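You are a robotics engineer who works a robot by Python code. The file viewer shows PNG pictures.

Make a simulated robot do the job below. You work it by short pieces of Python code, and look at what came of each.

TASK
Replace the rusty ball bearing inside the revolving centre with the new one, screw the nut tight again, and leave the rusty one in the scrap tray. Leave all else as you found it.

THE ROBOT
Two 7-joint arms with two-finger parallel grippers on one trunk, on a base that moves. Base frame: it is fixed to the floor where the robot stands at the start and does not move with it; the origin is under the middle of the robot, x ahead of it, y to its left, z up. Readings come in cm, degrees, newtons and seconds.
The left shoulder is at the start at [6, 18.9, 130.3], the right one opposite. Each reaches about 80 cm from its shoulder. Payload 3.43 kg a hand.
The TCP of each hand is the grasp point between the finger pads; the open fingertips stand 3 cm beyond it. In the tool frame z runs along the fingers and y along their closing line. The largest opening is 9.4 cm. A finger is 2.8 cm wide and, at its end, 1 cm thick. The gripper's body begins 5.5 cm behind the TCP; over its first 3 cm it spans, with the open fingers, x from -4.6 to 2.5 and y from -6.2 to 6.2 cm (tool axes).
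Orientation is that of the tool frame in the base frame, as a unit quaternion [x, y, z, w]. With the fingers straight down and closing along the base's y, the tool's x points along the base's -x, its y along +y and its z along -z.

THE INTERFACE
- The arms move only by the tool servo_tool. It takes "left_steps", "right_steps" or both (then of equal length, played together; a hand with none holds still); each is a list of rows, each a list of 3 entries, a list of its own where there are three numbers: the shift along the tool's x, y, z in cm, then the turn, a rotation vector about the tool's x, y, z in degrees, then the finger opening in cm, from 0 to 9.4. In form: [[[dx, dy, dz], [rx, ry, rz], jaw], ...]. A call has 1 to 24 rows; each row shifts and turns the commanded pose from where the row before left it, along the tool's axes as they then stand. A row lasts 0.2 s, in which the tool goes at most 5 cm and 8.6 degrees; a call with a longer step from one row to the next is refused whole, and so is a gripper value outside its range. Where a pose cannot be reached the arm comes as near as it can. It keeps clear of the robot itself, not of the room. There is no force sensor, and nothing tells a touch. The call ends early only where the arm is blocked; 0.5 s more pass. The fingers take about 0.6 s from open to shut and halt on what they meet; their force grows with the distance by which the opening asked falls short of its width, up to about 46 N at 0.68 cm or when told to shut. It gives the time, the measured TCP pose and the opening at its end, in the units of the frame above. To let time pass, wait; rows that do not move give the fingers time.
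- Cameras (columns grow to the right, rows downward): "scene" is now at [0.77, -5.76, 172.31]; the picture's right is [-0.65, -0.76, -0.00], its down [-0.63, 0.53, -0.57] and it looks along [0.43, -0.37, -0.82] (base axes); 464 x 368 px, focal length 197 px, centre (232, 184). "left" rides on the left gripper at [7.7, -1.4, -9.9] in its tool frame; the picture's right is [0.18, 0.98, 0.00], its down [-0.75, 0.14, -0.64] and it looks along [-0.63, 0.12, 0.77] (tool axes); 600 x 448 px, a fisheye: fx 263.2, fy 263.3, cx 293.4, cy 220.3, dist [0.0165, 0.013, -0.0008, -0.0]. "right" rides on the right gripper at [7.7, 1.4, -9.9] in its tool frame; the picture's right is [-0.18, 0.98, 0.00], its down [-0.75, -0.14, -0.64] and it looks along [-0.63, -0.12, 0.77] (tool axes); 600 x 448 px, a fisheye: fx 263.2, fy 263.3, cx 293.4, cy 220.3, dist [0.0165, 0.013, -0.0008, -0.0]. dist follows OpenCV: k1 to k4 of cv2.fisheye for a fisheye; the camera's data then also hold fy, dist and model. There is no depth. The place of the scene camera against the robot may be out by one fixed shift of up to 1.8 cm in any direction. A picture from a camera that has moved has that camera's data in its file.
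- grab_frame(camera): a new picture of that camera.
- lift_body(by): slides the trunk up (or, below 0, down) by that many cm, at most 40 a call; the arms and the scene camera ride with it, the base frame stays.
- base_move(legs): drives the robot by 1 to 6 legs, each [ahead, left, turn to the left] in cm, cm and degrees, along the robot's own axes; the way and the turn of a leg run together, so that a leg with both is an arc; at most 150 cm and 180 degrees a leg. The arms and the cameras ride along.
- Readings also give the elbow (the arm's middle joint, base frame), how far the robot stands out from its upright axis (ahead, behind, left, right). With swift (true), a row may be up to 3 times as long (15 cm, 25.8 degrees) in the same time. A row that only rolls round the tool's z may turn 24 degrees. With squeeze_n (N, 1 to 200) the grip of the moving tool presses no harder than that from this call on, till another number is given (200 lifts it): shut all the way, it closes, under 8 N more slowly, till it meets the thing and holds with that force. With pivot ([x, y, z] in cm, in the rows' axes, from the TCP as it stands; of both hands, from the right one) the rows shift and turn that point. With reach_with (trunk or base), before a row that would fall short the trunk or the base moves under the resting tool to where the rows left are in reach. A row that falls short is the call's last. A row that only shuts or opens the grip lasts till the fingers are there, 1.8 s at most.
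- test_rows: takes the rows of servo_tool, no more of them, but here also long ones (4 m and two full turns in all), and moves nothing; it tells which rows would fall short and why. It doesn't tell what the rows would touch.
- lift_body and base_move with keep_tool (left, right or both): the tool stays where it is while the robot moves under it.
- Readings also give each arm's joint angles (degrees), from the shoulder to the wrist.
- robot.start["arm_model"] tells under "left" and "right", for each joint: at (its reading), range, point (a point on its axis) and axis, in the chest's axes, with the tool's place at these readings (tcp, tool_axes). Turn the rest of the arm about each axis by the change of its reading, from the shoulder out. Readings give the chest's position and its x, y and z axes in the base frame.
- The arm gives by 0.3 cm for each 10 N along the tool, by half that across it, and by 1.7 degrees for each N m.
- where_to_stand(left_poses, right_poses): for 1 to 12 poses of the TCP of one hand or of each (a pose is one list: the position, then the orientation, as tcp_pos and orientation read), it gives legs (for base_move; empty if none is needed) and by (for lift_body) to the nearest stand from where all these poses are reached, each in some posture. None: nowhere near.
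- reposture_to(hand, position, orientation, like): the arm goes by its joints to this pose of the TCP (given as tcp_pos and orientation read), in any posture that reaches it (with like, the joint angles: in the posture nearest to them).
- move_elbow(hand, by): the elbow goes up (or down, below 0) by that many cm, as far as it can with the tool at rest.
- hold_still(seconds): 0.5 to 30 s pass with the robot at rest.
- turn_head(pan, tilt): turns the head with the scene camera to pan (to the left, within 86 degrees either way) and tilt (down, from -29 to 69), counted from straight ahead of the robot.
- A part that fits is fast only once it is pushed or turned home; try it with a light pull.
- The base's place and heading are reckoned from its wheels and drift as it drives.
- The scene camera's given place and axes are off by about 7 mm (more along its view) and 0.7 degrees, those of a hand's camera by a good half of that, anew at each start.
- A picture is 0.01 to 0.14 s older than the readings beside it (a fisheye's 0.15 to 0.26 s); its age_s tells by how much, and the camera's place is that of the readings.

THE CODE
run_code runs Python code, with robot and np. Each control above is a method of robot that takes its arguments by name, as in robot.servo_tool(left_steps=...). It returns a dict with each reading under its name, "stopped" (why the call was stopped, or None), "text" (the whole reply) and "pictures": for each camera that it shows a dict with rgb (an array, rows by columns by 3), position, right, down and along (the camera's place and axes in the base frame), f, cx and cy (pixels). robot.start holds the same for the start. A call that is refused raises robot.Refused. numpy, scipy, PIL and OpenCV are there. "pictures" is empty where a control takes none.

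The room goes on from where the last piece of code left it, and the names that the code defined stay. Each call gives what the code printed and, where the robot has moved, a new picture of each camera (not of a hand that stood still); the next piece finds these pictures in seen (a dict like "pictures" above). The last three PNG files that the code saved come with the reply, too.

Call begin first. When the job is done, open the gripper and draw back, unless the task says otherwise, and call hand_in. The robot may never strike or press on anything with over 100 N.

Request:
begin()

```text
The code runs in /workdir/runs/start0.
time_s: 0.0
left_tcp_pos: [34.74, -4.35, 113.78]
left_orientation: [0.0, 1.0, 0.001, 0.0]
left_gripper_width: 9.39
left_joint angles: [-38.8, 26.0, 10.6, 110.5, 0.0, 32.9, 38.8]
left_elbow: [20.95, 6.96, 155.19]
right_tcp_pos: [26.98, -31.34, 118.28]
right_orientation: [-0.001, 1.0, 0.0, -0.001]
right_gripper_width: 9.39
right_joint angles: [30.4, -1.7, 18.8, 132.1, 0.0, 30.8, -30.4]
right_elbow: [12.42, -22.99, 160.3]
trunk travel left (down, up): [-87.5, 11.5]
robot x, y, heading: [0.15, -0.02, -0.1]
stands out: [40.3, 23.0, 28.0, 37.5]
chest position: [0.2, -0.09, 130.38]
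chest axes: [[1.0, 0.0, -0.0009], [0.0, 1.0, 0.001], [0.0009, -0.001, 1.0]]
head pan, tilt: [-40.2, 55.3]
at 0 s; pictures: scene, right, left
```

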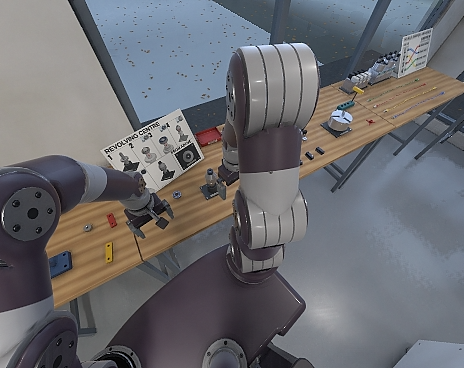

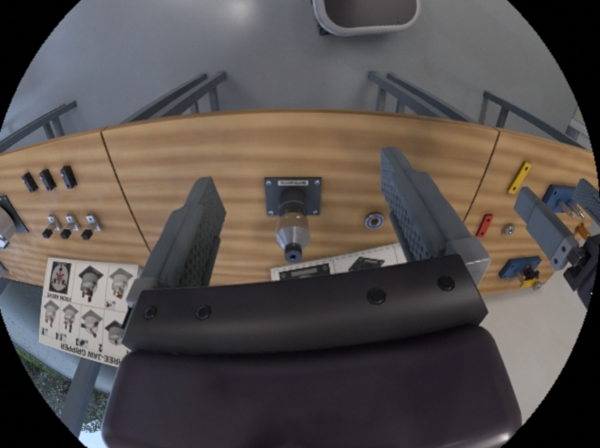

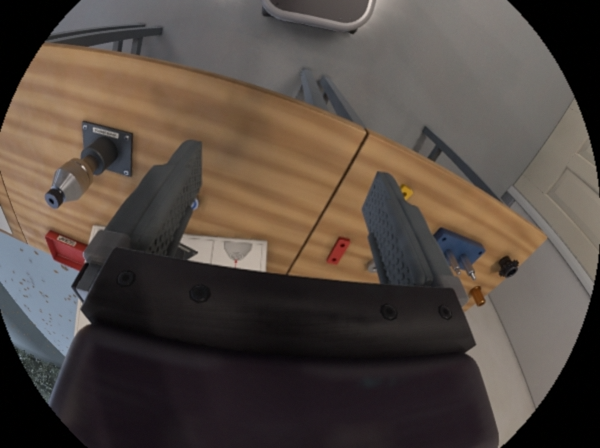

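```python
import cv2, os, json
from PIL import Image
print(os.getcwd())
s=robot.start
for k,v in s.items():
    if k=='pictures':
        for c,p in v.items():
            print(c,{kk:(vv if kk!='rgb' else vv.shape) for kk,vv in p.items()})
    else: print(k,v)
def save(img,name,scale=1,crop=None):
    if crop is not None:
        x0,y0,x1,y1=crop; img=img[y0:y1,x0:x1]
    im=cv2.resize(img,None,fx=scale,fy=scale,interpolation=cv2.INTER_CUBIC)
    Image.fromarray(im).save(name)
save(s['pictures']['scene']['rgb'],'a.png',6,(90,95,270,235))
save(s['pictures']['right']['rgb'],'b.png',5,(220,150,420,300))
```

```text
/workdir/runs/start0
stopped None
text time_s: 0.0
left_tcp_pos: [34.74, -4.35, 113.78]
left_orientation: [0.0, 1.0, 0.001, 0.0]
left_gripper_width: 9.39
left_joint angles: [-38.8, 26.0, 10.6, 110.5, 0.0, 32.9, 38.8]
left_elbow: [20.95, 6.96, 155.19]
right_tcp_pos: [26.98, -31.34, 118.28]
right_orientation: [-0.001, 1.0, 0.0, -0.001]
right_gripper_width: 9.39
right_joint angles: [30.4, -1.7, 18.8, 132.1, 0.0, 30.8, -30.4]
right_elbow: [12.42, -22.99, 160.3]
trunk travel left (down, up): [-87.5, 11.5]
robot x, y, heading: [0.15, -0.02, -0.1]
stands out: [40.3, 23.0, 28.0, 37.5]
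chest position: [0.2, -0.09, 130.38]
chest axes: [[1.0, 0.0, -0.0009], [0.0, 1.0, 0.001], [0.0009, -0.001, 1.0]]
head pan, tilt: [-40.2, 55.3]
time_s 0.0
left_tcp_pos [34.74, -4.35, 113.78]
left_orientation [0.0, 1.0, 0.001, 0.0]
left_gripper_width 9.39
left_joint angles [-38.8, 26.0, 10.6, 110.5, 0.0, 32.9, 38.8]
left_elbow [20.95, 6.96, 155.19]
right_tcp_pos [26.98, -31.34, 118.28]
right_orientation [-0.001, 1.0, 0.0, -0.001]
right_gripper_width 9.39
right_joint angles [30.4, -1.7, 18.8, 132.1, 0.0, 30.8, -30.4]
right_elbow [12.42, -22.99, 160.3]
trunk travel left (down, up) [-87.5, 11.5]
robot x, y, heading [0.15, -0.02, -0.1]
stands out [40.3, 23.0, 28.0, 37.5]
chest position [0.2, -0.09, 130.38]
chest axes [[1.0, 0.0, -0.0009], [0.0, 1.0, 0.001], [0.0009, -0.001, 1.0]]
head pan, tilt [-40.2, 55.3]
scene {'position': array([  0.77,  -5.76, 172.31]), 'right': array([-6.452e-01, -7.640e-01, -2.000e-04]), 'down': array([-0.6288,  0.5312, -0.5678]), 'along': array([ 0.434 , -0.3662, -0.8231]), 'f': 197.1, 'cx': 232.0, 'cy': 184.0, 'age_s': 0.046, 'rgb': (368, 464, 3)}
right {'position': array([ 19.29, -29.8 , 128.2 ]), 'right': array([1.836e-01, 9.830e-01, 4.000e-04]), 'down': array([ 0.7536, -0.141 ,  0.6421]), 'along': array([ 0.6312, -0.1176, -0.7667]), 'f': 263.2, 'cx': 293.4, 'cy': 220.3, 'fy': 263.3, 'dist': array([ 0.0165,  0.013 , -0.0008, -0.    ]), 'model': 'fisheye', 'age_s': 0.205, 'rgb': (448, 600, 3)}
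left {'position': array([ 27.2 ,  -5.82, 123.87]), 'right': array([-1.841e-01,  9.829e-01,  2.000e-04]), 'down': array([0.7531, 0.1409, 0.6426]), 'along': array([ 0.6316,  0.1184, -0.7662]), 'f': 263.2, 'cx': 293.4, 'cy': 220.3, 'fy': 263.3, 'dist': array([ 0.0165,  0.013 , -0.0008, -0.    ]), 'model': 'fisheye', 'age_s': 0.188, 'rgb': (448, 600, 3)}
arm_model {'left': {'at': [-38.79, 26.0, 10.59, 110.54, -0.01, 32.86, 38.79], 'range': [[-129.0, 129.0], [-18.0, 155.0], [-26.0, 95.0], [2.0, 147.0], [-164.0, 164.0], [-115.0, 55.0], [-172.0, 172.0]], 'point': [[5.9, 19.0, -9.97], [5.89, 19.01, 0.03], [11.3, 14.67, 14.3], [20.84, 7.0, 25.0], [26.77, 2.23, 19.62], [34.57, -4.04, 4.18], [34.57, -4.04, -2.82]], 'axis': [[-0.0009, 0.001, 1.0], [0.6264, 0.7795, -0.0002], [0.6264, 0.7795, -0.0002], [0.6264, 0.7795, -0.0002], [-0.4237, 0.3407, 0.8393], [0.6265, 0.7794, -0.0002], [-0.0009, 0.0009, 1.0]], 'slides': [False, False, False, False, False, False, False], 'tcp': [34.59, -4.05, -16.32], 'tool_axes': [[-1.0, 0.0, -0.0009], [0.0, 1.0, -0.0009], [0.0009, -0.0009, -1.0]]}, 'right': {'at': [30.44, -1.67, 18.78, 132.13, -0.01, 30.76, -30.44], 'range': [[-129.0, 129.0], [-18.0, 155.0], [-26.0, 95.0], [2.0, 147.0], [-164.0, 164.0], [-115.0, 55.0], [-172.0, 172.0]], 'point': [[5.9, -18.76, -9.94], [5.89, -18.75, 0.06], [5.47, -18.5, 15.93], [12.35, -22.54, 30.1], [18.74, -26.3, 24.44], [26.86, -31.08, 8.65], [26.87, -31.08, 1.65]], 'axis': [[0.0009, -0.001, -1.0], [0.5067, 0.8621, -0.0004], [0.5067, 0.8621, -0.0004], [0.5067, 0.8621, -0.0004], [0.4416, -0.26, -0.8587], [0.5066, 0.8622, -0.0005], [0.0008, -0.001, -1.0]], 'slides': [False, False, False, False, False, False, False], 'tcp': [26.88, -31.1, -11.85], 'tool_axes': [[-1.0, 0.0, -0.0008], [0.0, 1.0, -0.001], [0.0008, -0.001, -1.0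]]}}
at 0 s; pictures: a.png, b.png
```

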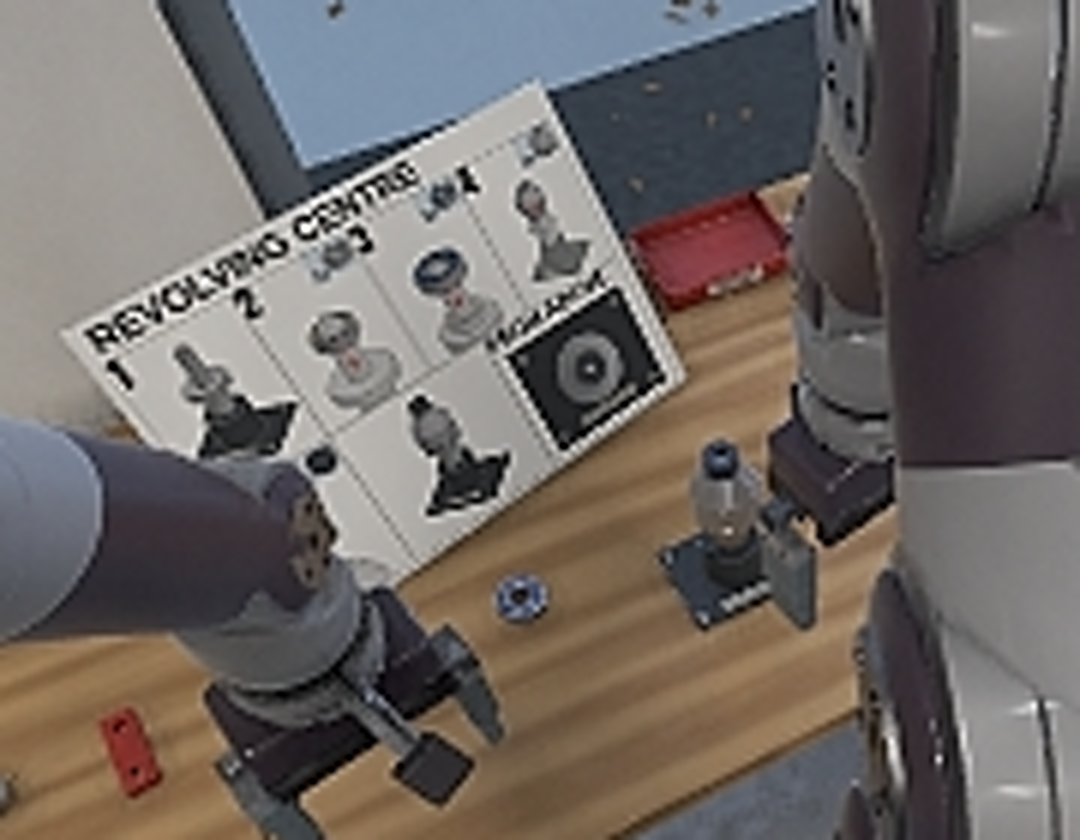

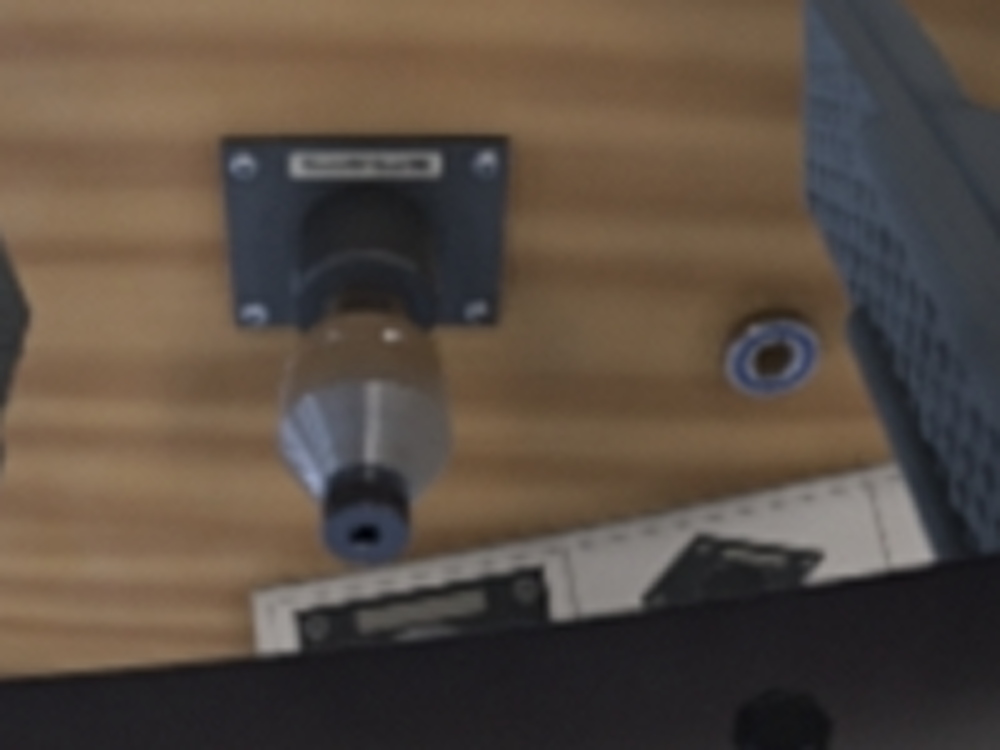

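```python
from scipy.spatial.transform import Rotation as Rot
np.set_printoptions(precision=2,suppress=True,linewidth=150)
def ray(p,u,v):
    x=(u-p['cx'])/p['f']; y=(v-p['cy'])/p.get('fy',p['f'])
    if p.get('model')=='fisheye':
        td=np.hypot(x,y); k=p['dist']; t=td
        for _ in range(20):
            t2=t*t
            t-= (t*(1+k[0]*t2+k[1]*t2**2+k[2]*t2**3+k[3]*t2**4)-td)/(1+3*k[0]*t2+5*k[1]*t2**2+7*k[2]*t2**3+9*k[3]*t2**4)
        d=np.array([x/td*np.sin(t),y/td*np.sin(t),np.cos(t)]) if td>1e-9 else np.array([0,0,1.])
    else:
        d=np.array([x,y,1.]); d/=np.linalg.norm(d)
    return np.array(p['position']), d[0]*np.array(p['right'])+d[1]*np.array(p['down'])+d[2]*np.array(p['along'])
def proj(p,P):
    P=np.atleast_2d(P)-np.array(p['position'])
    x=P@np.array(p['right']); y=P@np.array(p['down']); z=P@np.array(p['along'])
    if p.get('model')=='fisheye':
        r=np.hypot(x,y)+1e-12; t=np.arctan2(r,z); k=p['dist']; t2=t*t
        td=t*(1+k[0]*t2+k[1]*t2**2+k[2]*t2**3+k[3]*t2**4)
        return np.stack([p['cx']+p['f']*td*x/r,p['cy']+p['fy']*td*y/r],-1)
    return np.stack([p['cx']+p['f']*x/z,p['cy']+p['f']*y/z],-1)
def tri(obs):
    A=np.zeros((3,3));b=np.zeros(3);rs=[]
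    for p,u,v in obs:
        o,d=ray(p,u,v);d=d/np.linalg.norm(d);M=np.eye(3)-np.outer(d,d);A+=M;b+=M@o;rs.append((M,o))
    X=np.linalg.solve(A,b)
    return X,[round(float(np.linalg.norm(M@(X-o))),2) for M,o in rs]
def onz(p,u,v,z):
    o,d=ray(p,u,v); return o+d*(z-o[2])/d[2]
P0=s['pictures']
print('nut top',tri([(P0['right'],293,256),(P0['left'],53,199),(P0['scene'],210,171)]))
print('nut top',tri([(P0['right'],293,256),(P0['left'],53,199)]))
print('screw',tri([(P0['right'],268.6,182.7),(P0['left'],84.5,126)]))
print('screw',tri([(P0['right'],317.2,182.4),(P0['left'],127,137)]))
print('bearing',tri([(P0['right'],374.5,221.3),(P0['scene'],176.7,194.6)]))
print('card corner',tri([(P0['right'],270.5,268.5),(P0['scene'],204.5,158)]))
def rect(p,target,fov=40,size=900,up=(0,0,1)):
    o=np.array(p['position']); z=np.array(target,float)-o; z/=np.linalg.norm(z)
    x=np.cross(z,np.array(up,float)); x/=np.linalg.norm(x); y=np.cross(z,x)
    f=size/2/np.tan(np.radians(fov/2))
    uu,vv=np.meshgrid(np.arange(size)-size/2,np.arange(size)-size/2)
    D=z+uu[...,None]/f*x+vv[...,None]/f*y
    m=proj(p,o+D.reshape(-1,3)).reshape(size,size,2).astype(np.float32)
    im=cv2.remap(p['rgb'],m[...,0],m[...,1],cv2.INTER_CUBIC)
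    return dict(rgb=im,position=o,right=x,down=y,along=z,f=f,cx=size/2,cy=size/2)
```

```text
nut top (array([ 48.24, -34.72, 102.12]), [0.7, 0.87, 1.52])
nut top (array([ 47.47, -35.11, 102.09]), [0.02, 0.02])
screw (array([ 42.99, -38.75,  87.84]), [0.02, 0.02])
screw (array([ 44.78, -30.15,  87.48]), [0.01, 0.01])
bearing (array([ 61.1 , -18.42,  82.81]), [0.55, 0.55])
card corner (array([ 76.86, -47.22,  78.67]), [0.19, 0.19])
at 0 s; pictures: none, as the robot has not moved
```

```python
ST=dict(s)
def upd(r):
    global ST
    for k,v in r.items():
        if k not in('pictures',): ST[k]=v
    return r
def pose(h):
    return np.array(ST[h+'_tcp_pos'],float), Rot.from_quat(ST[h+'_orientation'])
def Rdown(yaw=0,tilt=0,side=0):
    # yaw about base z ; tilt>0: fingers point ahead (along yawed x)
    return Rot.from_euler('z',yaw,degrees=True)*Rot.from_euler('x',side,degrees=True)*Rot.from_euler('y',-tilt,degrees=True)*Rot.from_quat([0,1,0,0])
JAW={'left':9.4,'right':9.4}
def rows_to(p0,R0,p1,R1,jaw,step=3.0,astep=7.0,nmin=1):
    rv=(R0.inv()*R1).as_rotvec()
    n=int(max(nmin,np.ceil(np.linalg.norm(p1-p0)/step),np.ceil(np.degrees(np.linalg.norm(rv))/astep)))
    rows=[];R=R0
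    for i in range(n):
        d=R.inv().apply((p1-p0)/n)
        rows.append([d.tolist(),np.degrees(rv/n).tolist(),float(jaw)])
        R=R*Rot.from_rotvec(rv/n)
    return rows
def run(h,rows,**kw):
    for i in range(0,len(rows),24):
        r=upd(robot.servo_tool(**{h+'_steps':rows[i:i+24]},**kw))
        if r['stopped']: 
            print('STOPPED',r['stopped']); break
    return r
def show(h):
    p,R=pose(h); print(h,p,'z-axis',R.apply([0,0,1]).round(3),'y-axis',R.apply([0,1,0]).round(3),'w',ST[h+'_gripper_width'],'J',ST[h+'_joint angles'],'t',ST['time_s'])
def move(h,p=None,R=None,jaw=None,step=3.0,astep=7.0,quiet=False,**kw):
    p0,R0=pose(h)
    if jaw is not None: JAW[h]=jaw
    p1=p0 if p is None else np.array(p,float); R1=R0 if R is None else R
    r=run(h,rows_to(p0,R0,p1,R1,JAW[h],step,astep),**kw)
    if not quiet: show(h)
    return r
def test(h,p,R):
    p0,R0=pose(h)
    rows=rows_to(p0,R0,np.array(p,float),R,JAW[h],1e3,1e3,nmin=8)
    print(robot.test_rows(**{h+'_steps':rows})['text'])
def grab(c):
    return robot.grab_frame(camera=c)['pictures'][c]
test('left',[46,-8,122],Rdown(-25,35))
```

```text
every row is in reach
at 0 s; pictures: scene
```

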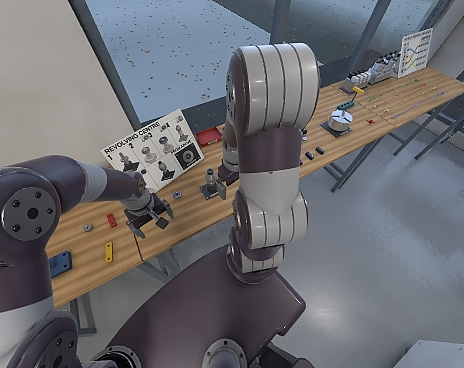

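```python
r=move('left',[46,-8,118],Rdown(-25,35))
print(r['text'])
```

```text
left [ 46.1   -7.77 118.11] z-axis [ 0.51 -0.24 -0.82] y-axis [ 0.42  0.91 -0.01] w 9.39 J [-36.3, 11.5, 35.0, 95.5, -59.5, 7.3, 69.0] t 2.5
time_s: 2.5
left_tcp_pos: [46.1, -7.77, 118.11]
left_orientation: [0.204, 0.933, -0.066, 0.29]
left_gripper_width: 9.39
left_joint angles: [-36.3, 11.5, 35.0, 95.5, -59.5, 7.3, 69.0]
left_elbow: [19.63, 8.89, 154.3]
right_tcp_pos: [26.94, -31.32, 118.28]
right_orientation: [-0.001, 1.0, 0.0, -0.001]
right_gripper_width: 9.39
right_joint angles: [30.5, -1.7, 18.8, 132.2, 0.0, 30.8, -30.5]
right_elbow: [12.42, -22.99, 160.3]
left joints allow a turn about the tool's z of: [290.0, -140.0]
trunk travel left (down, up): [-87.5, 11.5]
robot x, y, heading: [0.15, -0.02, -0.1]
stands out: [51.0, 23.0, 27.9, 37.5]
chest position: [0.2, -0.08, 130.38]
chest axes: [[1.0, 0.0, -0.0009], [0.0, 1.0, 0.0009], [0.0009, -0.0009, 1.0]]
head pan, tilt: [-40.2, 55.3]
at 2 s; pictures: scene, left
```

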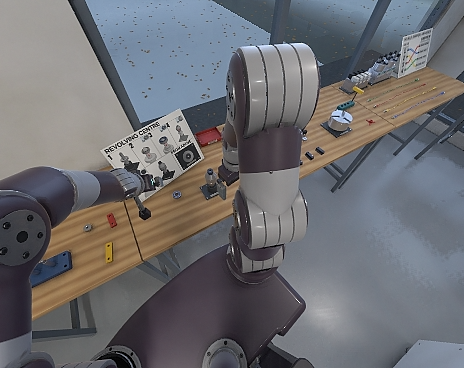

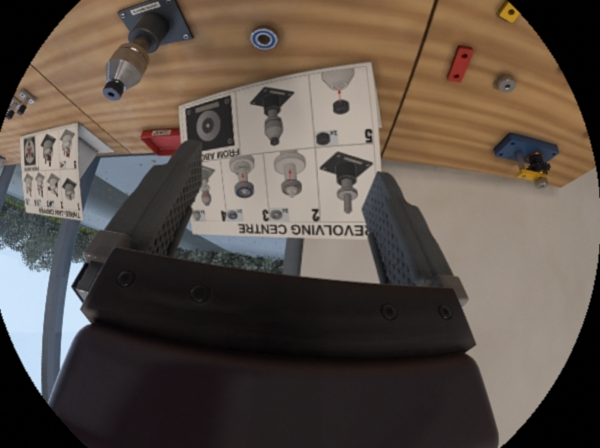

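```python
L1=seen['left']
print('bearing',tri([(P0['right'],374.5,221.3),(L1,263.5,38.5)]))
print('nut',tri([(P0['right'],293,256),(L1,112,94),(P0['left'],53,199)]))
print('card BR',tri([(P0['right'],270.5,268.5),(L1,179,105)]))
print('card BL',tri([(P0['left'],267,241),(L1,371,62)]))
print('card TR',tri([(P0['scene'],180,108),(L1,192,234)]))
v=rect(L1,np.array(L1['position'])+ray(L1,285,160)[1],60,1100); save(v['rgb'],'a.png')
```

```text
bearing (array([ 56.45, -19.25,  86.85]), [0.24, 0.24])
nut (array([ 47.62, -35.16, 101.82]), [0.12, 0.25, 0.18])
card BR (array([ 67.53, -44.52,  86.37]), [0.34, 0.34])
card BL (array([62.34, -3.92, 88.34]), [0.4, 0.4])
card TR (array([ 82.92, -42.76, 112.49]), [1.3, 1.3])
at 2 s; pictures: a.png
```

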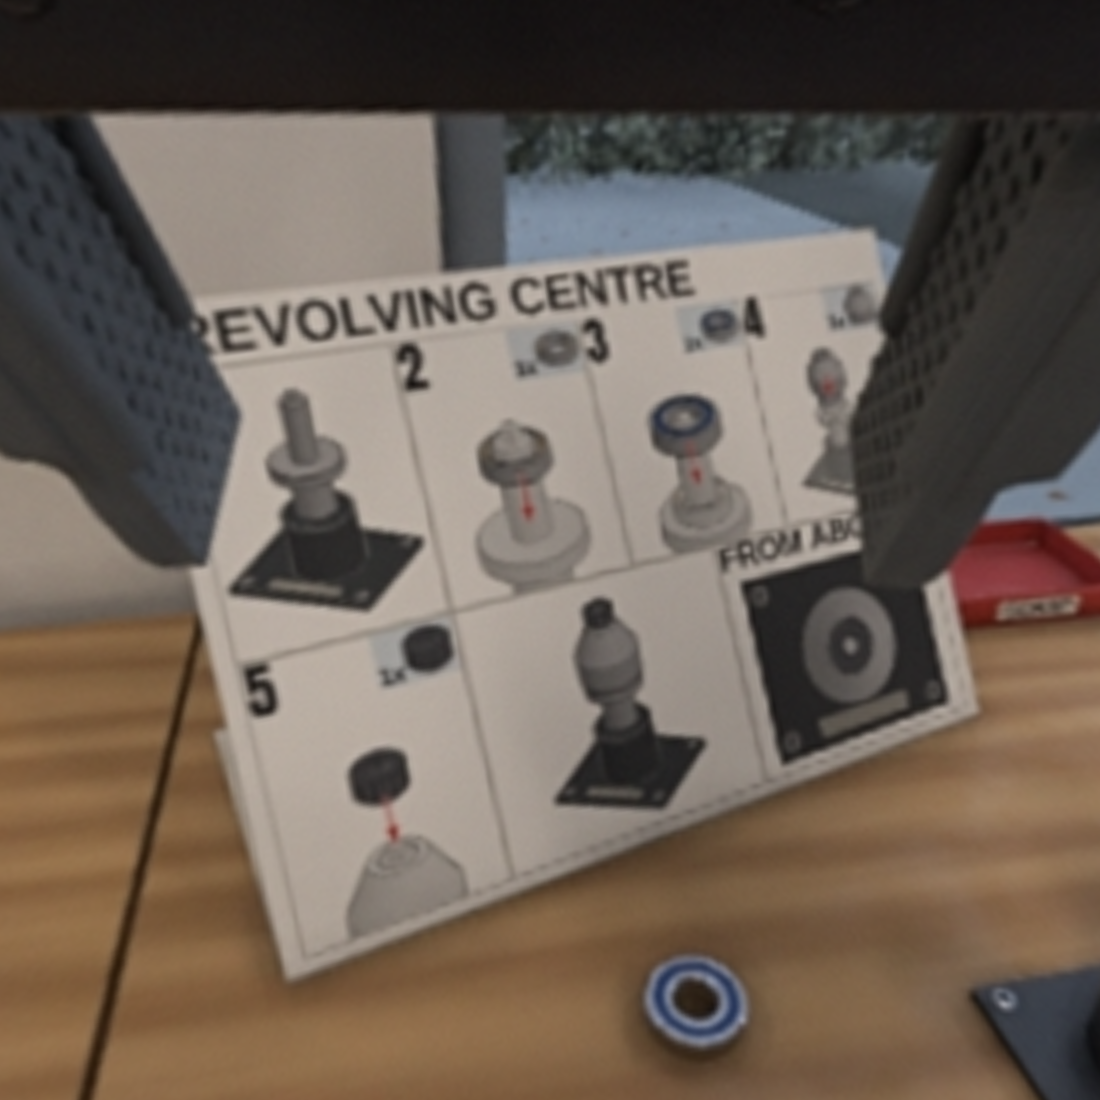

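```python
r=move('left',[62,-22,108],Rdown(-15,40))
L2=grab('left')
v=rect(L2,np.array(L2['position'])+ray(L2,300,150)[1],75,1200); save(v['rgb'],'a.png')
```

```text
left [ 61.95 -22.1  108.01] z-axis [ 0.62 -0.17 -0.76] y-axis [0.26 0.96 0.  ] w 9.39 J [-41.0, 74.5, 5.3, 39.4, -36.4, 28.3, 53.2] t 4.7
at 5 s; pictures: scene, left, a.png
```

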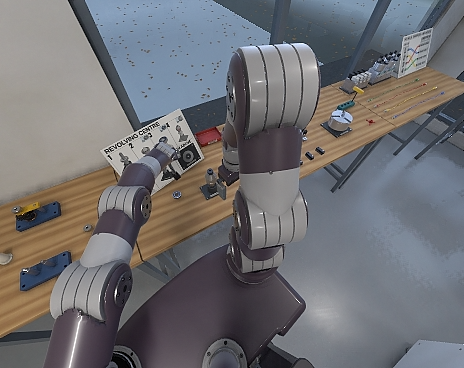

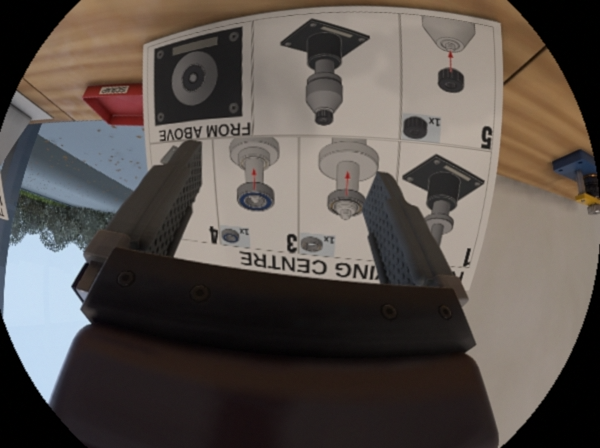

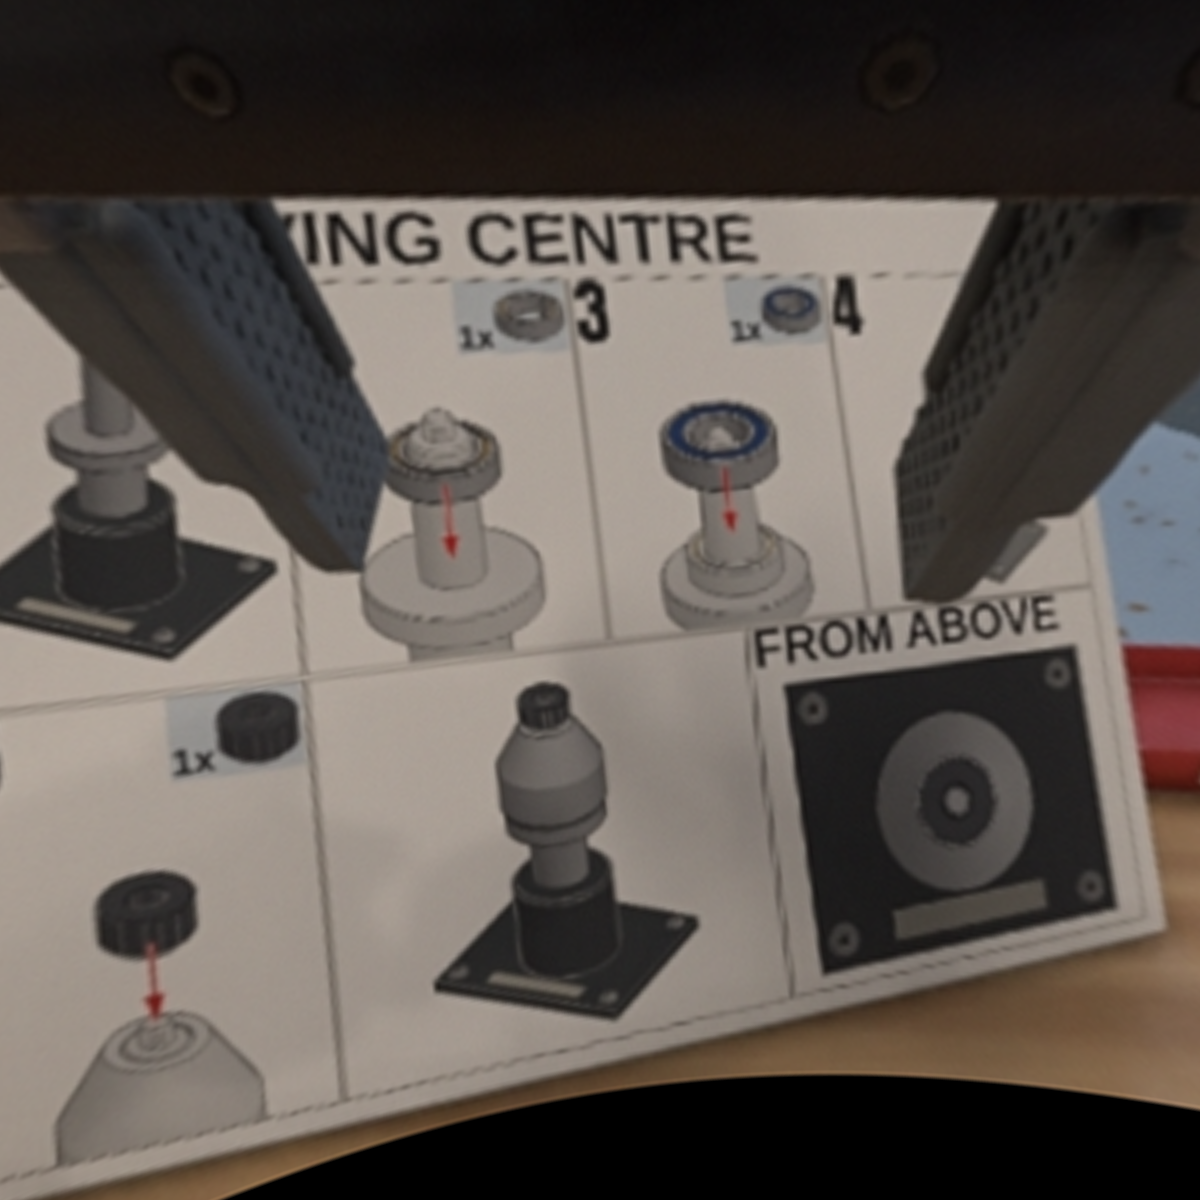

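```python
r=move('left',[61,-26,110],Rdown(-35,45))
L3=grab('left')
v=rect(L3,np.array(L3['position'])+ray(L3,300,150)[1],75,1200); save(v['rgb'],'a.png')
r=move('left',[46,-12,115],Rdown(-35,40))
test('left',[46,-22,103],Rdown(-80,45))
```

```text
left [ 60.71 -25.96 110.23] z-axis [ 0.58 -0.41 -0.7 ] y-axis [ 0.58  0.82 -0.  ] w 9.39 J [-40.2, 71.9, 1.8, 48.7, -16.3, 12.6, 19.6] t 6.2
left [ 46.3  -12.24 115.03] z-axis [ 0.53 -0.36 -0.77] y-axis [0.57 0.82 0.01] w 9.39 J [-38.9, 1.9, 68.0, 67.5, -49.4, 3.7, 52.1] t 8.2
every row is in reach
at 8 s; pictures: scene, left, a.png
```

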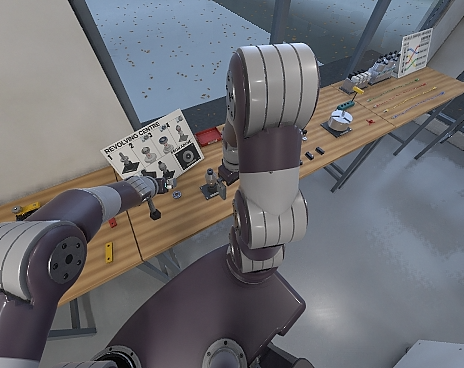

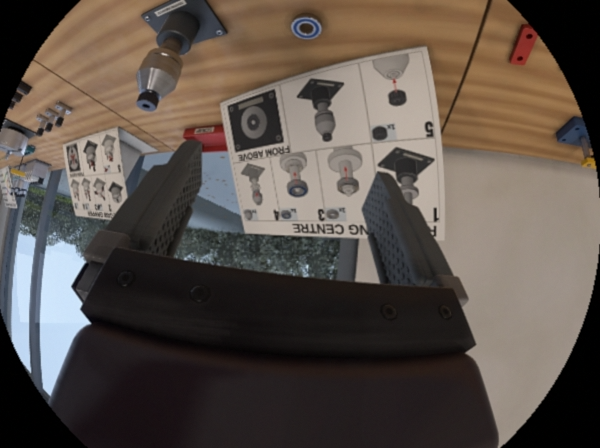

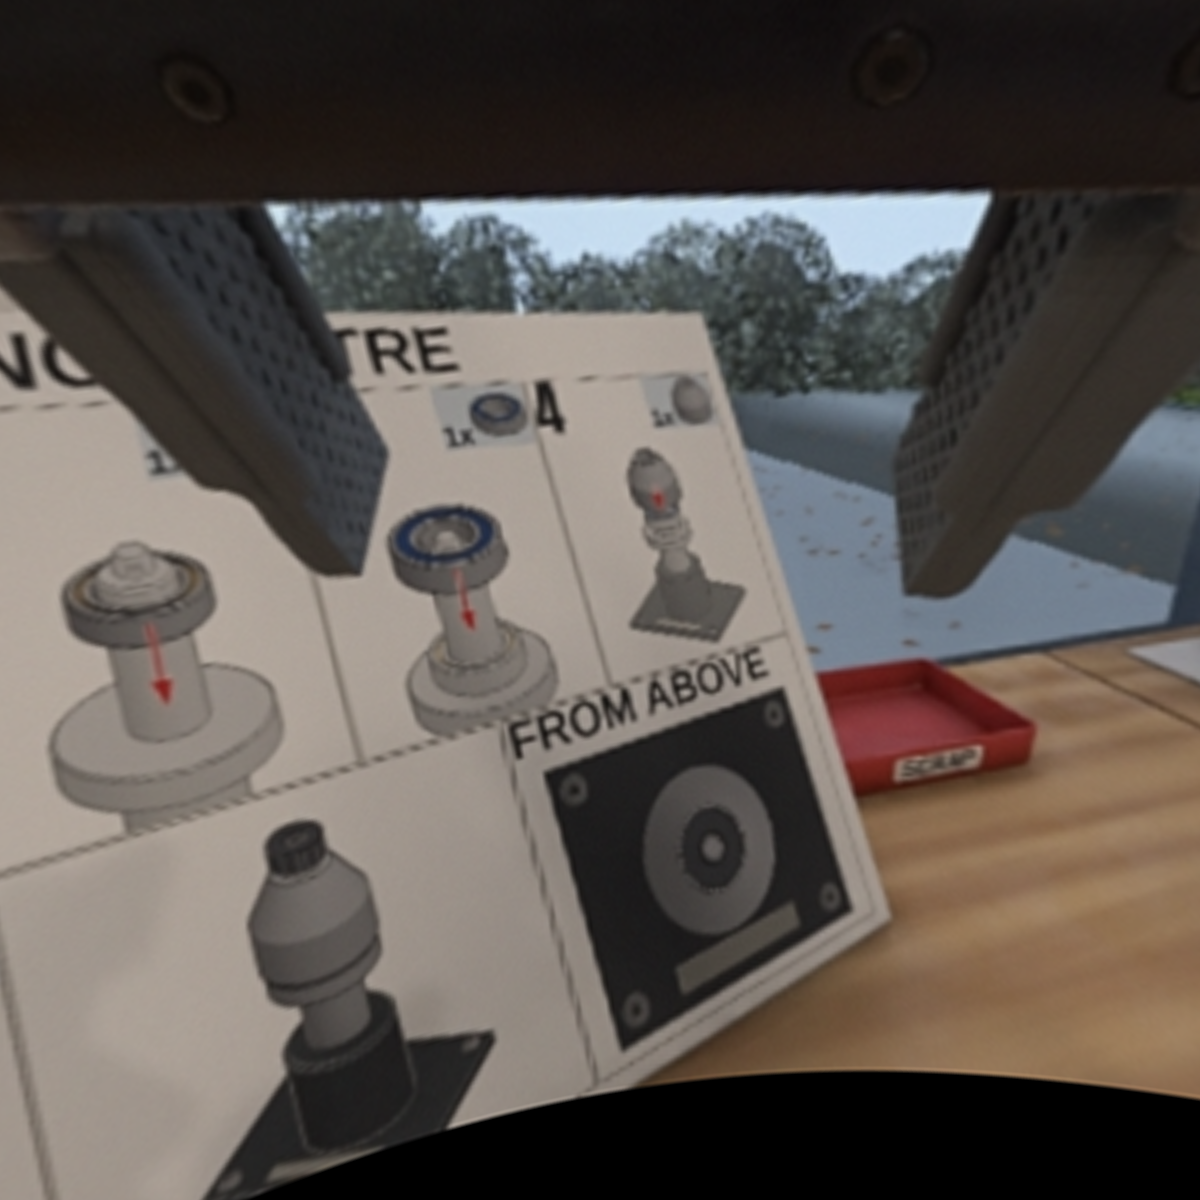

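```python
r=move('left',[46,-23,102],Rdown(-80,50))
L4=grab('left')
v4=rect(L4,[47.6,-35.1,96],50,1000); save(v4['rgb'],'a.png')
```

```text
left [ 45.75 -23.07 102.13] z-axis [ 0.13 -0.75 -0.65] y-axis [ 0.98  0.17 -0.01] w 9.39 J [-35.4, 47.7, 47.7, 50.2, -81.3, -33.0, 47.3] t 10.1
at 10 s; pictures: scene, left, a.png
```

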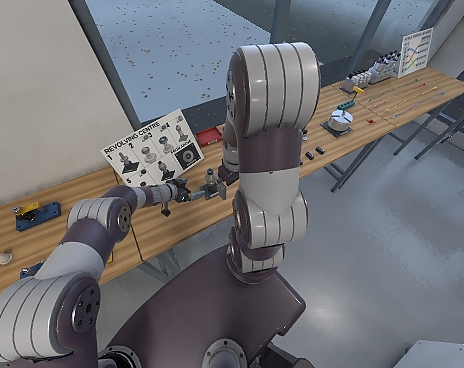

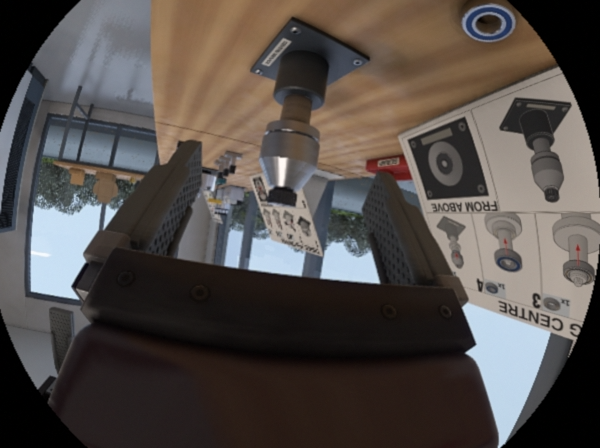

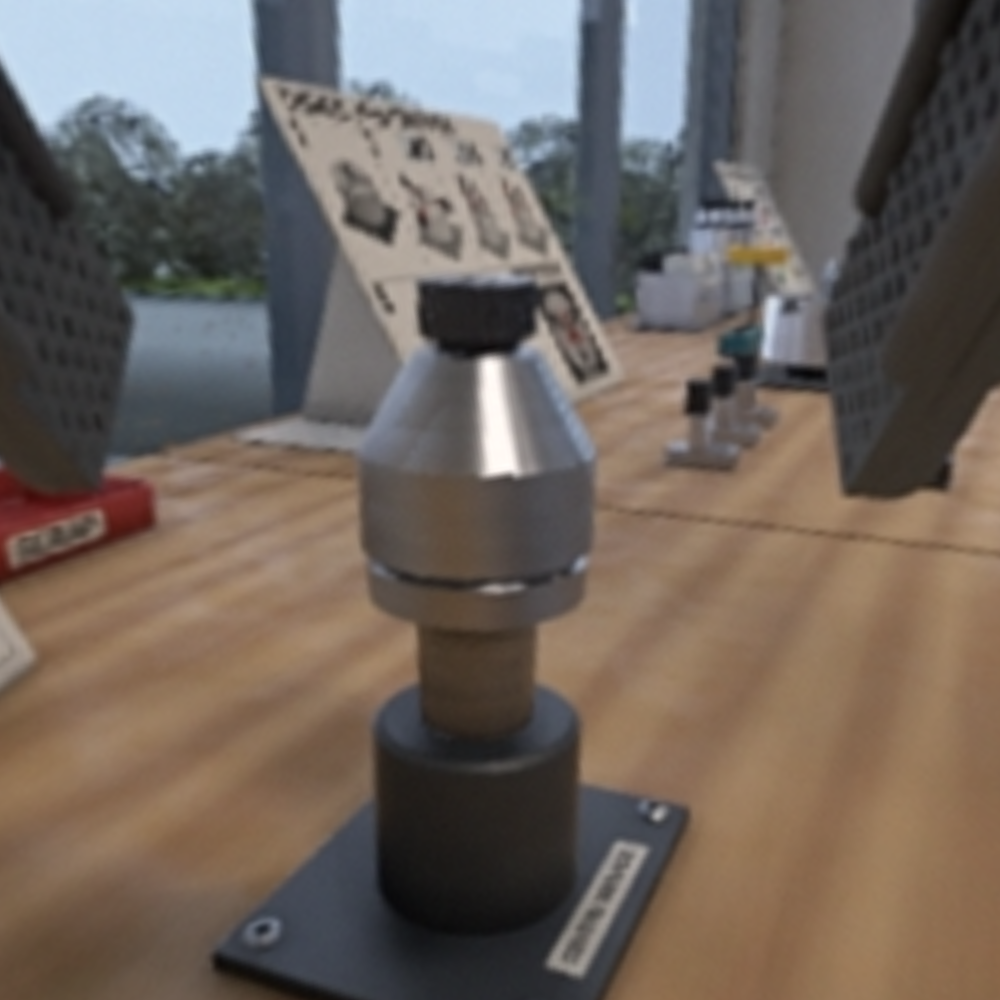

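```python
VIEWS=[]
def snap(h,tag=''):
    r=upd(robot.hold_still(seconds=0.5))
    p=dict(grab(h)); p['tcp'],p['R']=pose(h); p['hand']=h; p['tag']=tag
    VIEWS.append(p); return p
snap('left','side0')
r=move('right',[47.7,-35.1,112],Rdown(0,0))
print(r['text'])
a=snap('right','y0')
move('right',[47.7,-35.1,112],Rdown(60,0)); b=snap('right','y60')
move('right',[47.7,-35.1,112],Rdown(-50,0)); c=snap('right','y-50')
save(np.vstack([a['rgb'][:300],b['rgb'][:300],c['rgb'][:300]]),'a.png',1.5)
```

```text
right [ 47.51 -35.16 112.23] z-axis [-0. -0. -1.] y-axis [-0.  1.  0.] w 9.39 J [21.3, 36.7, 12.4, 89.1, 0.0, 41.8, -21.3] t 13.3
time_s: 13.3
left_tcp_pos: [45.7, -23.04, 102.11]
left_orientation: [0.583, 0.696, -0.273, 0.319]
left_gripper_width: 9.39
left_joint angles: [-35.4, 47.4, 48.1, 50.2, -80.9, -33.0, 46.9]
left_elbow: [27.93, 3.14, 136.15]
right_tcp_pos: [47.51, -35.16, 112.23]
right_orientation: [-0.001, 1.0, 0.0, -0.001]
right_gripper_width: 9.39
right_joint angles: [21.3, 36.7, 12.4, 89.1, 0.0, 41.8, -21.3]
right_elbow: [28.32, -27.78, 150.7]
right joints allow a turn about the tool's z of: [190.0, -150.0]
trunk travel left (down, up): [-87.5, 11.5]
robot x, y, heading: [0.15, -0.02, -0.1]
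stands out: [52.8, 23.0, 27.9, 41.4]
chest position: [0.31, -0.09, 130.11]
chest axes: [[1.0, 0.0, -0.0019], [0.0, 1.0, 0.0013], [0.0019, -0.0013, 1.0]]
head pan, tilt: [-40.2, 55.3]
right [ 47.76 -34.93 111.99] z-axis [-0.  0. -1.] y-axis [-0.86  0.51  0.  ] w 9.39 J [21.0, 36.7, 13.1, 88.4, 0.3, 41.6, -80.9] t 16.2
right [ 47.67 -35.13 112.02] z-axis [ 0.01 -0.   -1.  ] y-axis [0.76 0.65 0.  ] w 9.39 J [21.0, 35.9, 14.5, 87.9, -0.3, 41.3, 28.5] t 20.8
at 21 s; pictures: scene, right, a.png
```

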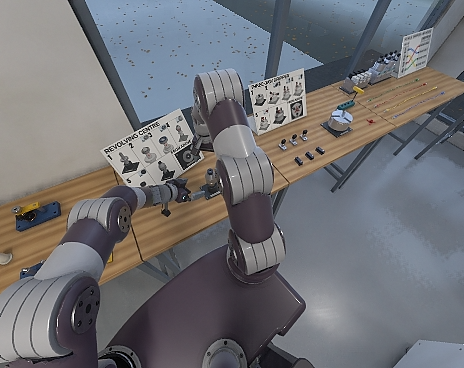

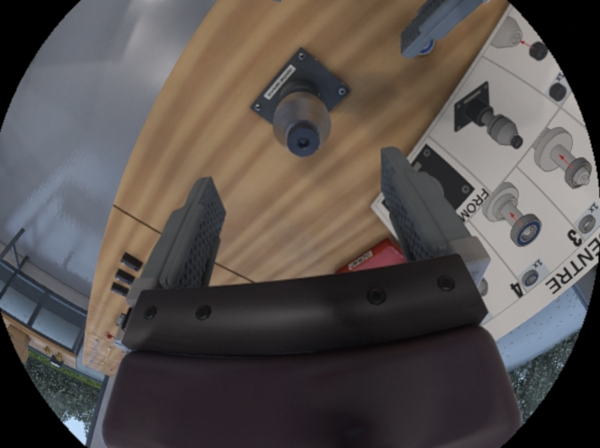

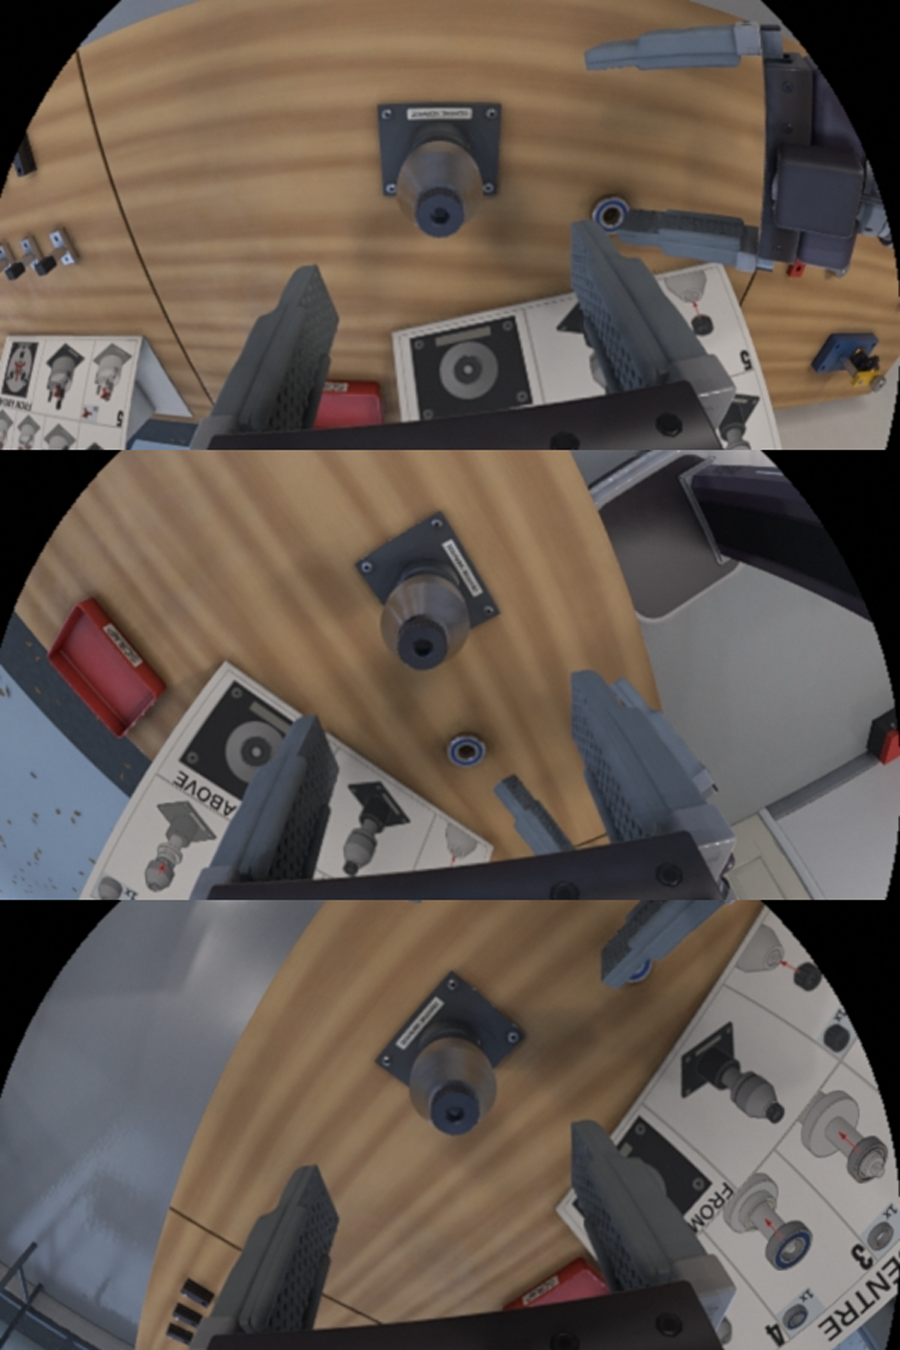

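```python
move('right',[47.7,-35.1,112],Rdown(-125,0)); d=snap('right','y-125')
move('right',[47.7,-35.1,112],Rdown(0,0))
move('right',[47.7,-35.1,112],Rdown(125,0)); e=snap('right','y125')
move('right',[47.7,-39,112],Rdown(45,0))
move('right',[46,-44,106],Rdown(45,35)); f=snap('right','tiltA')
move('right',[39,-40,106],Rdown(15,35)); g=snap('right','tiltB')
move('right',[47,-36,120],Rdown(0,0)); h=snap('right','high')
save(np.vstack([np.hstack([d['rgb'][:300],e['rgb'][:300]]),np.hstack([f['rgb'][:300],g['rgb'][:300]])]),'a.png',1.2)
```

```text
right [ 47.56 -35.07 111.97] z-axis [-0.  0. -1.] y-axis [ 0.82 -0.58 -0.  ] w 9.39 J [21.2, 35.6, 15.2, 87.4, 0.3, 41.7, 103.9] t 24.1
right [ 47.83 -35.2  111.84] z-axis [-0.  0. -1.] y-axis [-0.  1.  0.] w 9.39 J [21.2, 35.5, 16.1, 86.1, 0.1, 42.3, -21.6] t 28.5
right [ 47.57 -34.99 112.  ] z-axis [-0. -0. -1.] y-axis [-0.82 -0.57  0.  ] w 9.39 J [20.9, 34.4, 17.2, 86.1, -0.4, 42.1, -145.5] t 32.6
right [ 47.84 -39.06 112.06] z-axis [-0.  0. -1.] y-axis [-0.71  0.71  0.  ] w 9.39 J [25.6, 37.5, 16.1, 81.3, 0.0, 45.0, -70.7] t 35.9
right [ 45.94 -43.96 106.18] z-axis [ 0.41  0.4  -0.82] y-axis [-0.71  0.71 -0.01] w 9.39 J [46.4, 46.5, 24.0, 75.8, 51.2, 47.2, -131.9] t 37.7
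right [ 38.79 -39.91 106.18] z-axis [ 0.56  0.15 -0.82] y-axis [-0.26  0.97  0.01] w 9.39 J [48.4, 20.4, 48.8, 95.4, 93.4, 31.2, -152.4] t 39.7
right [ 47.37 -35.69 119.89] z-axis [-0. -0. -1.] y-axis [-0.  1. -0.] w 9.39 J [22.0, 38.9, -7.4, 97.4, -0.4, 51.1, -21.7] t 41.8
at 42 s; pictures: scene, right, a.png
```

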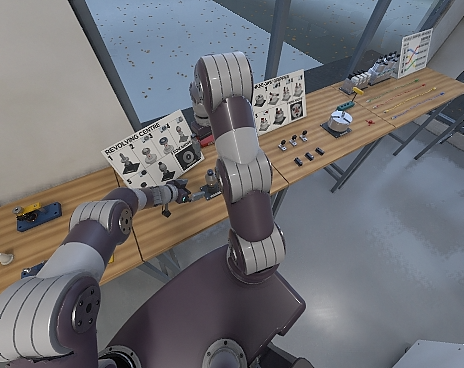

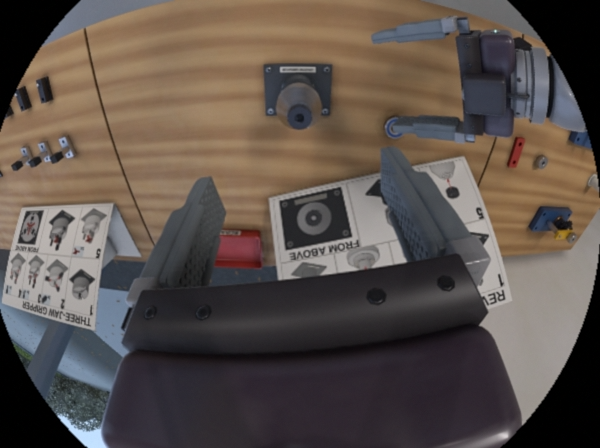

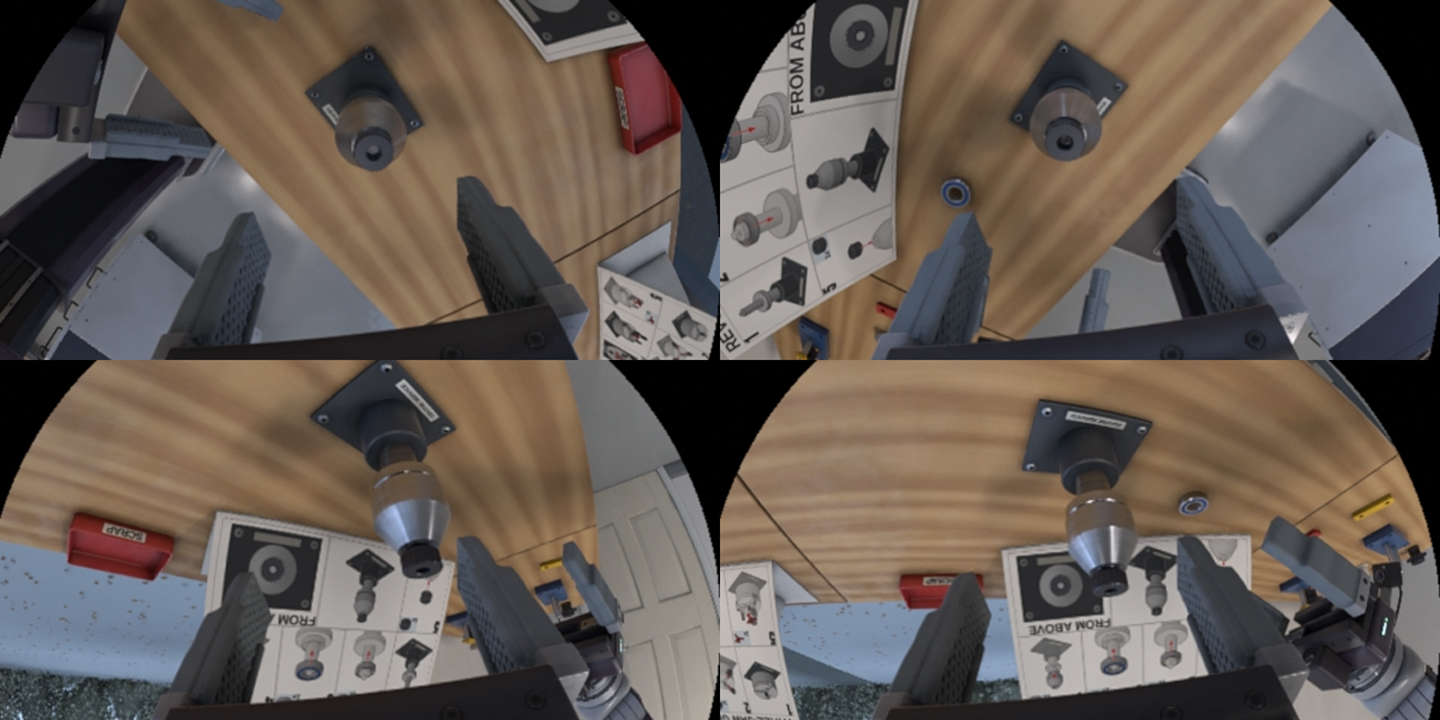

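```python
def ortho(p,c,half,n):
    # image: right = -y , down = -x (as seen by the robot from above)
    a=(np.arange(n)-(n-1)/2)*2*half/n
    uu,vv=np.meshgrid(a,a)
    P=np.stack([c[0]-vv,c[1]-uu,np.full_like(uu,c[2])],-1)
    m=proj(p,P.reshape(-1,3)).reshape(n,n,2).astype(np.float32)
    return cv2.remap(p['rgb'],m[...,0],m[...,1],cv2.INTER_CUBIC)
def o2w(c,half,n,u,v):
    return np.array([c[0]-(v-(n-1)/2)*2*half/n,c[1]-(u-(n-1)/2)*2*half/n,c[2]])
ims=[]
for p in VIEWS:
    im=ortho(p,[48,-35,87.5],8,400).copy()
    cv2.putText(im,p['tag'],(5,20),0,0.6,(255,255,0),2); ims.append(im)
save(np.vstack([np.hstack(ims[i:i+3]) for i in(0,3,6)]),'a.png')
ims=[]
for p in VIEWS:
    im=ortho(p,[48,-35,102],4,400).copy()
    cv2.putText(im,p['tag'],(5,20),0,0.6,(255,255,0),2); ims.append(im)
save(np.vstack([np.hstack(ims[i:i+3]) for i in(0,3,6)]),'b.png')
for p in VIEWS:
    Rc=np.stack([p['right'],p['down'],p['along']],1)
    print(p['tag'],p['R'].inv().apply(p['position']-p['tcp']),(p['R'].inv()*Rot.from_matrix(Rc)).as_rotvec(degrees=True))
```

```text
side0 [  7.64  -1.36 -10.13] [-33.56 -27.49  75.98]
y0 [  7.73   1.37 -10.01] [-29.16 -34.82  96.2 ]
y60 [  7.74   1.38 -10.  ] [-28.96 -35.07  96.01]
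y-50 [ 7.79  1.41 -9.99] [-28.86 -34.82  96.15]
y-125 [  7.87   1.48 -10.11] [-29.07 -34.82  96.  ]
y125 [  7.74   1.35 -10.08] [-29.01 -34.91  95.93]
tiltA [ 7.73  1.49 -9.93] [-28.89 -34.87  96.25]
tiltB [ 7.71  1.47 -9.87] [-29.03 -34.73  95.94]
high [ 7.64  1.31 -9.98] [-28.97 -34.98  96.01]
at 42 s; pictures: a.png, b.png
```

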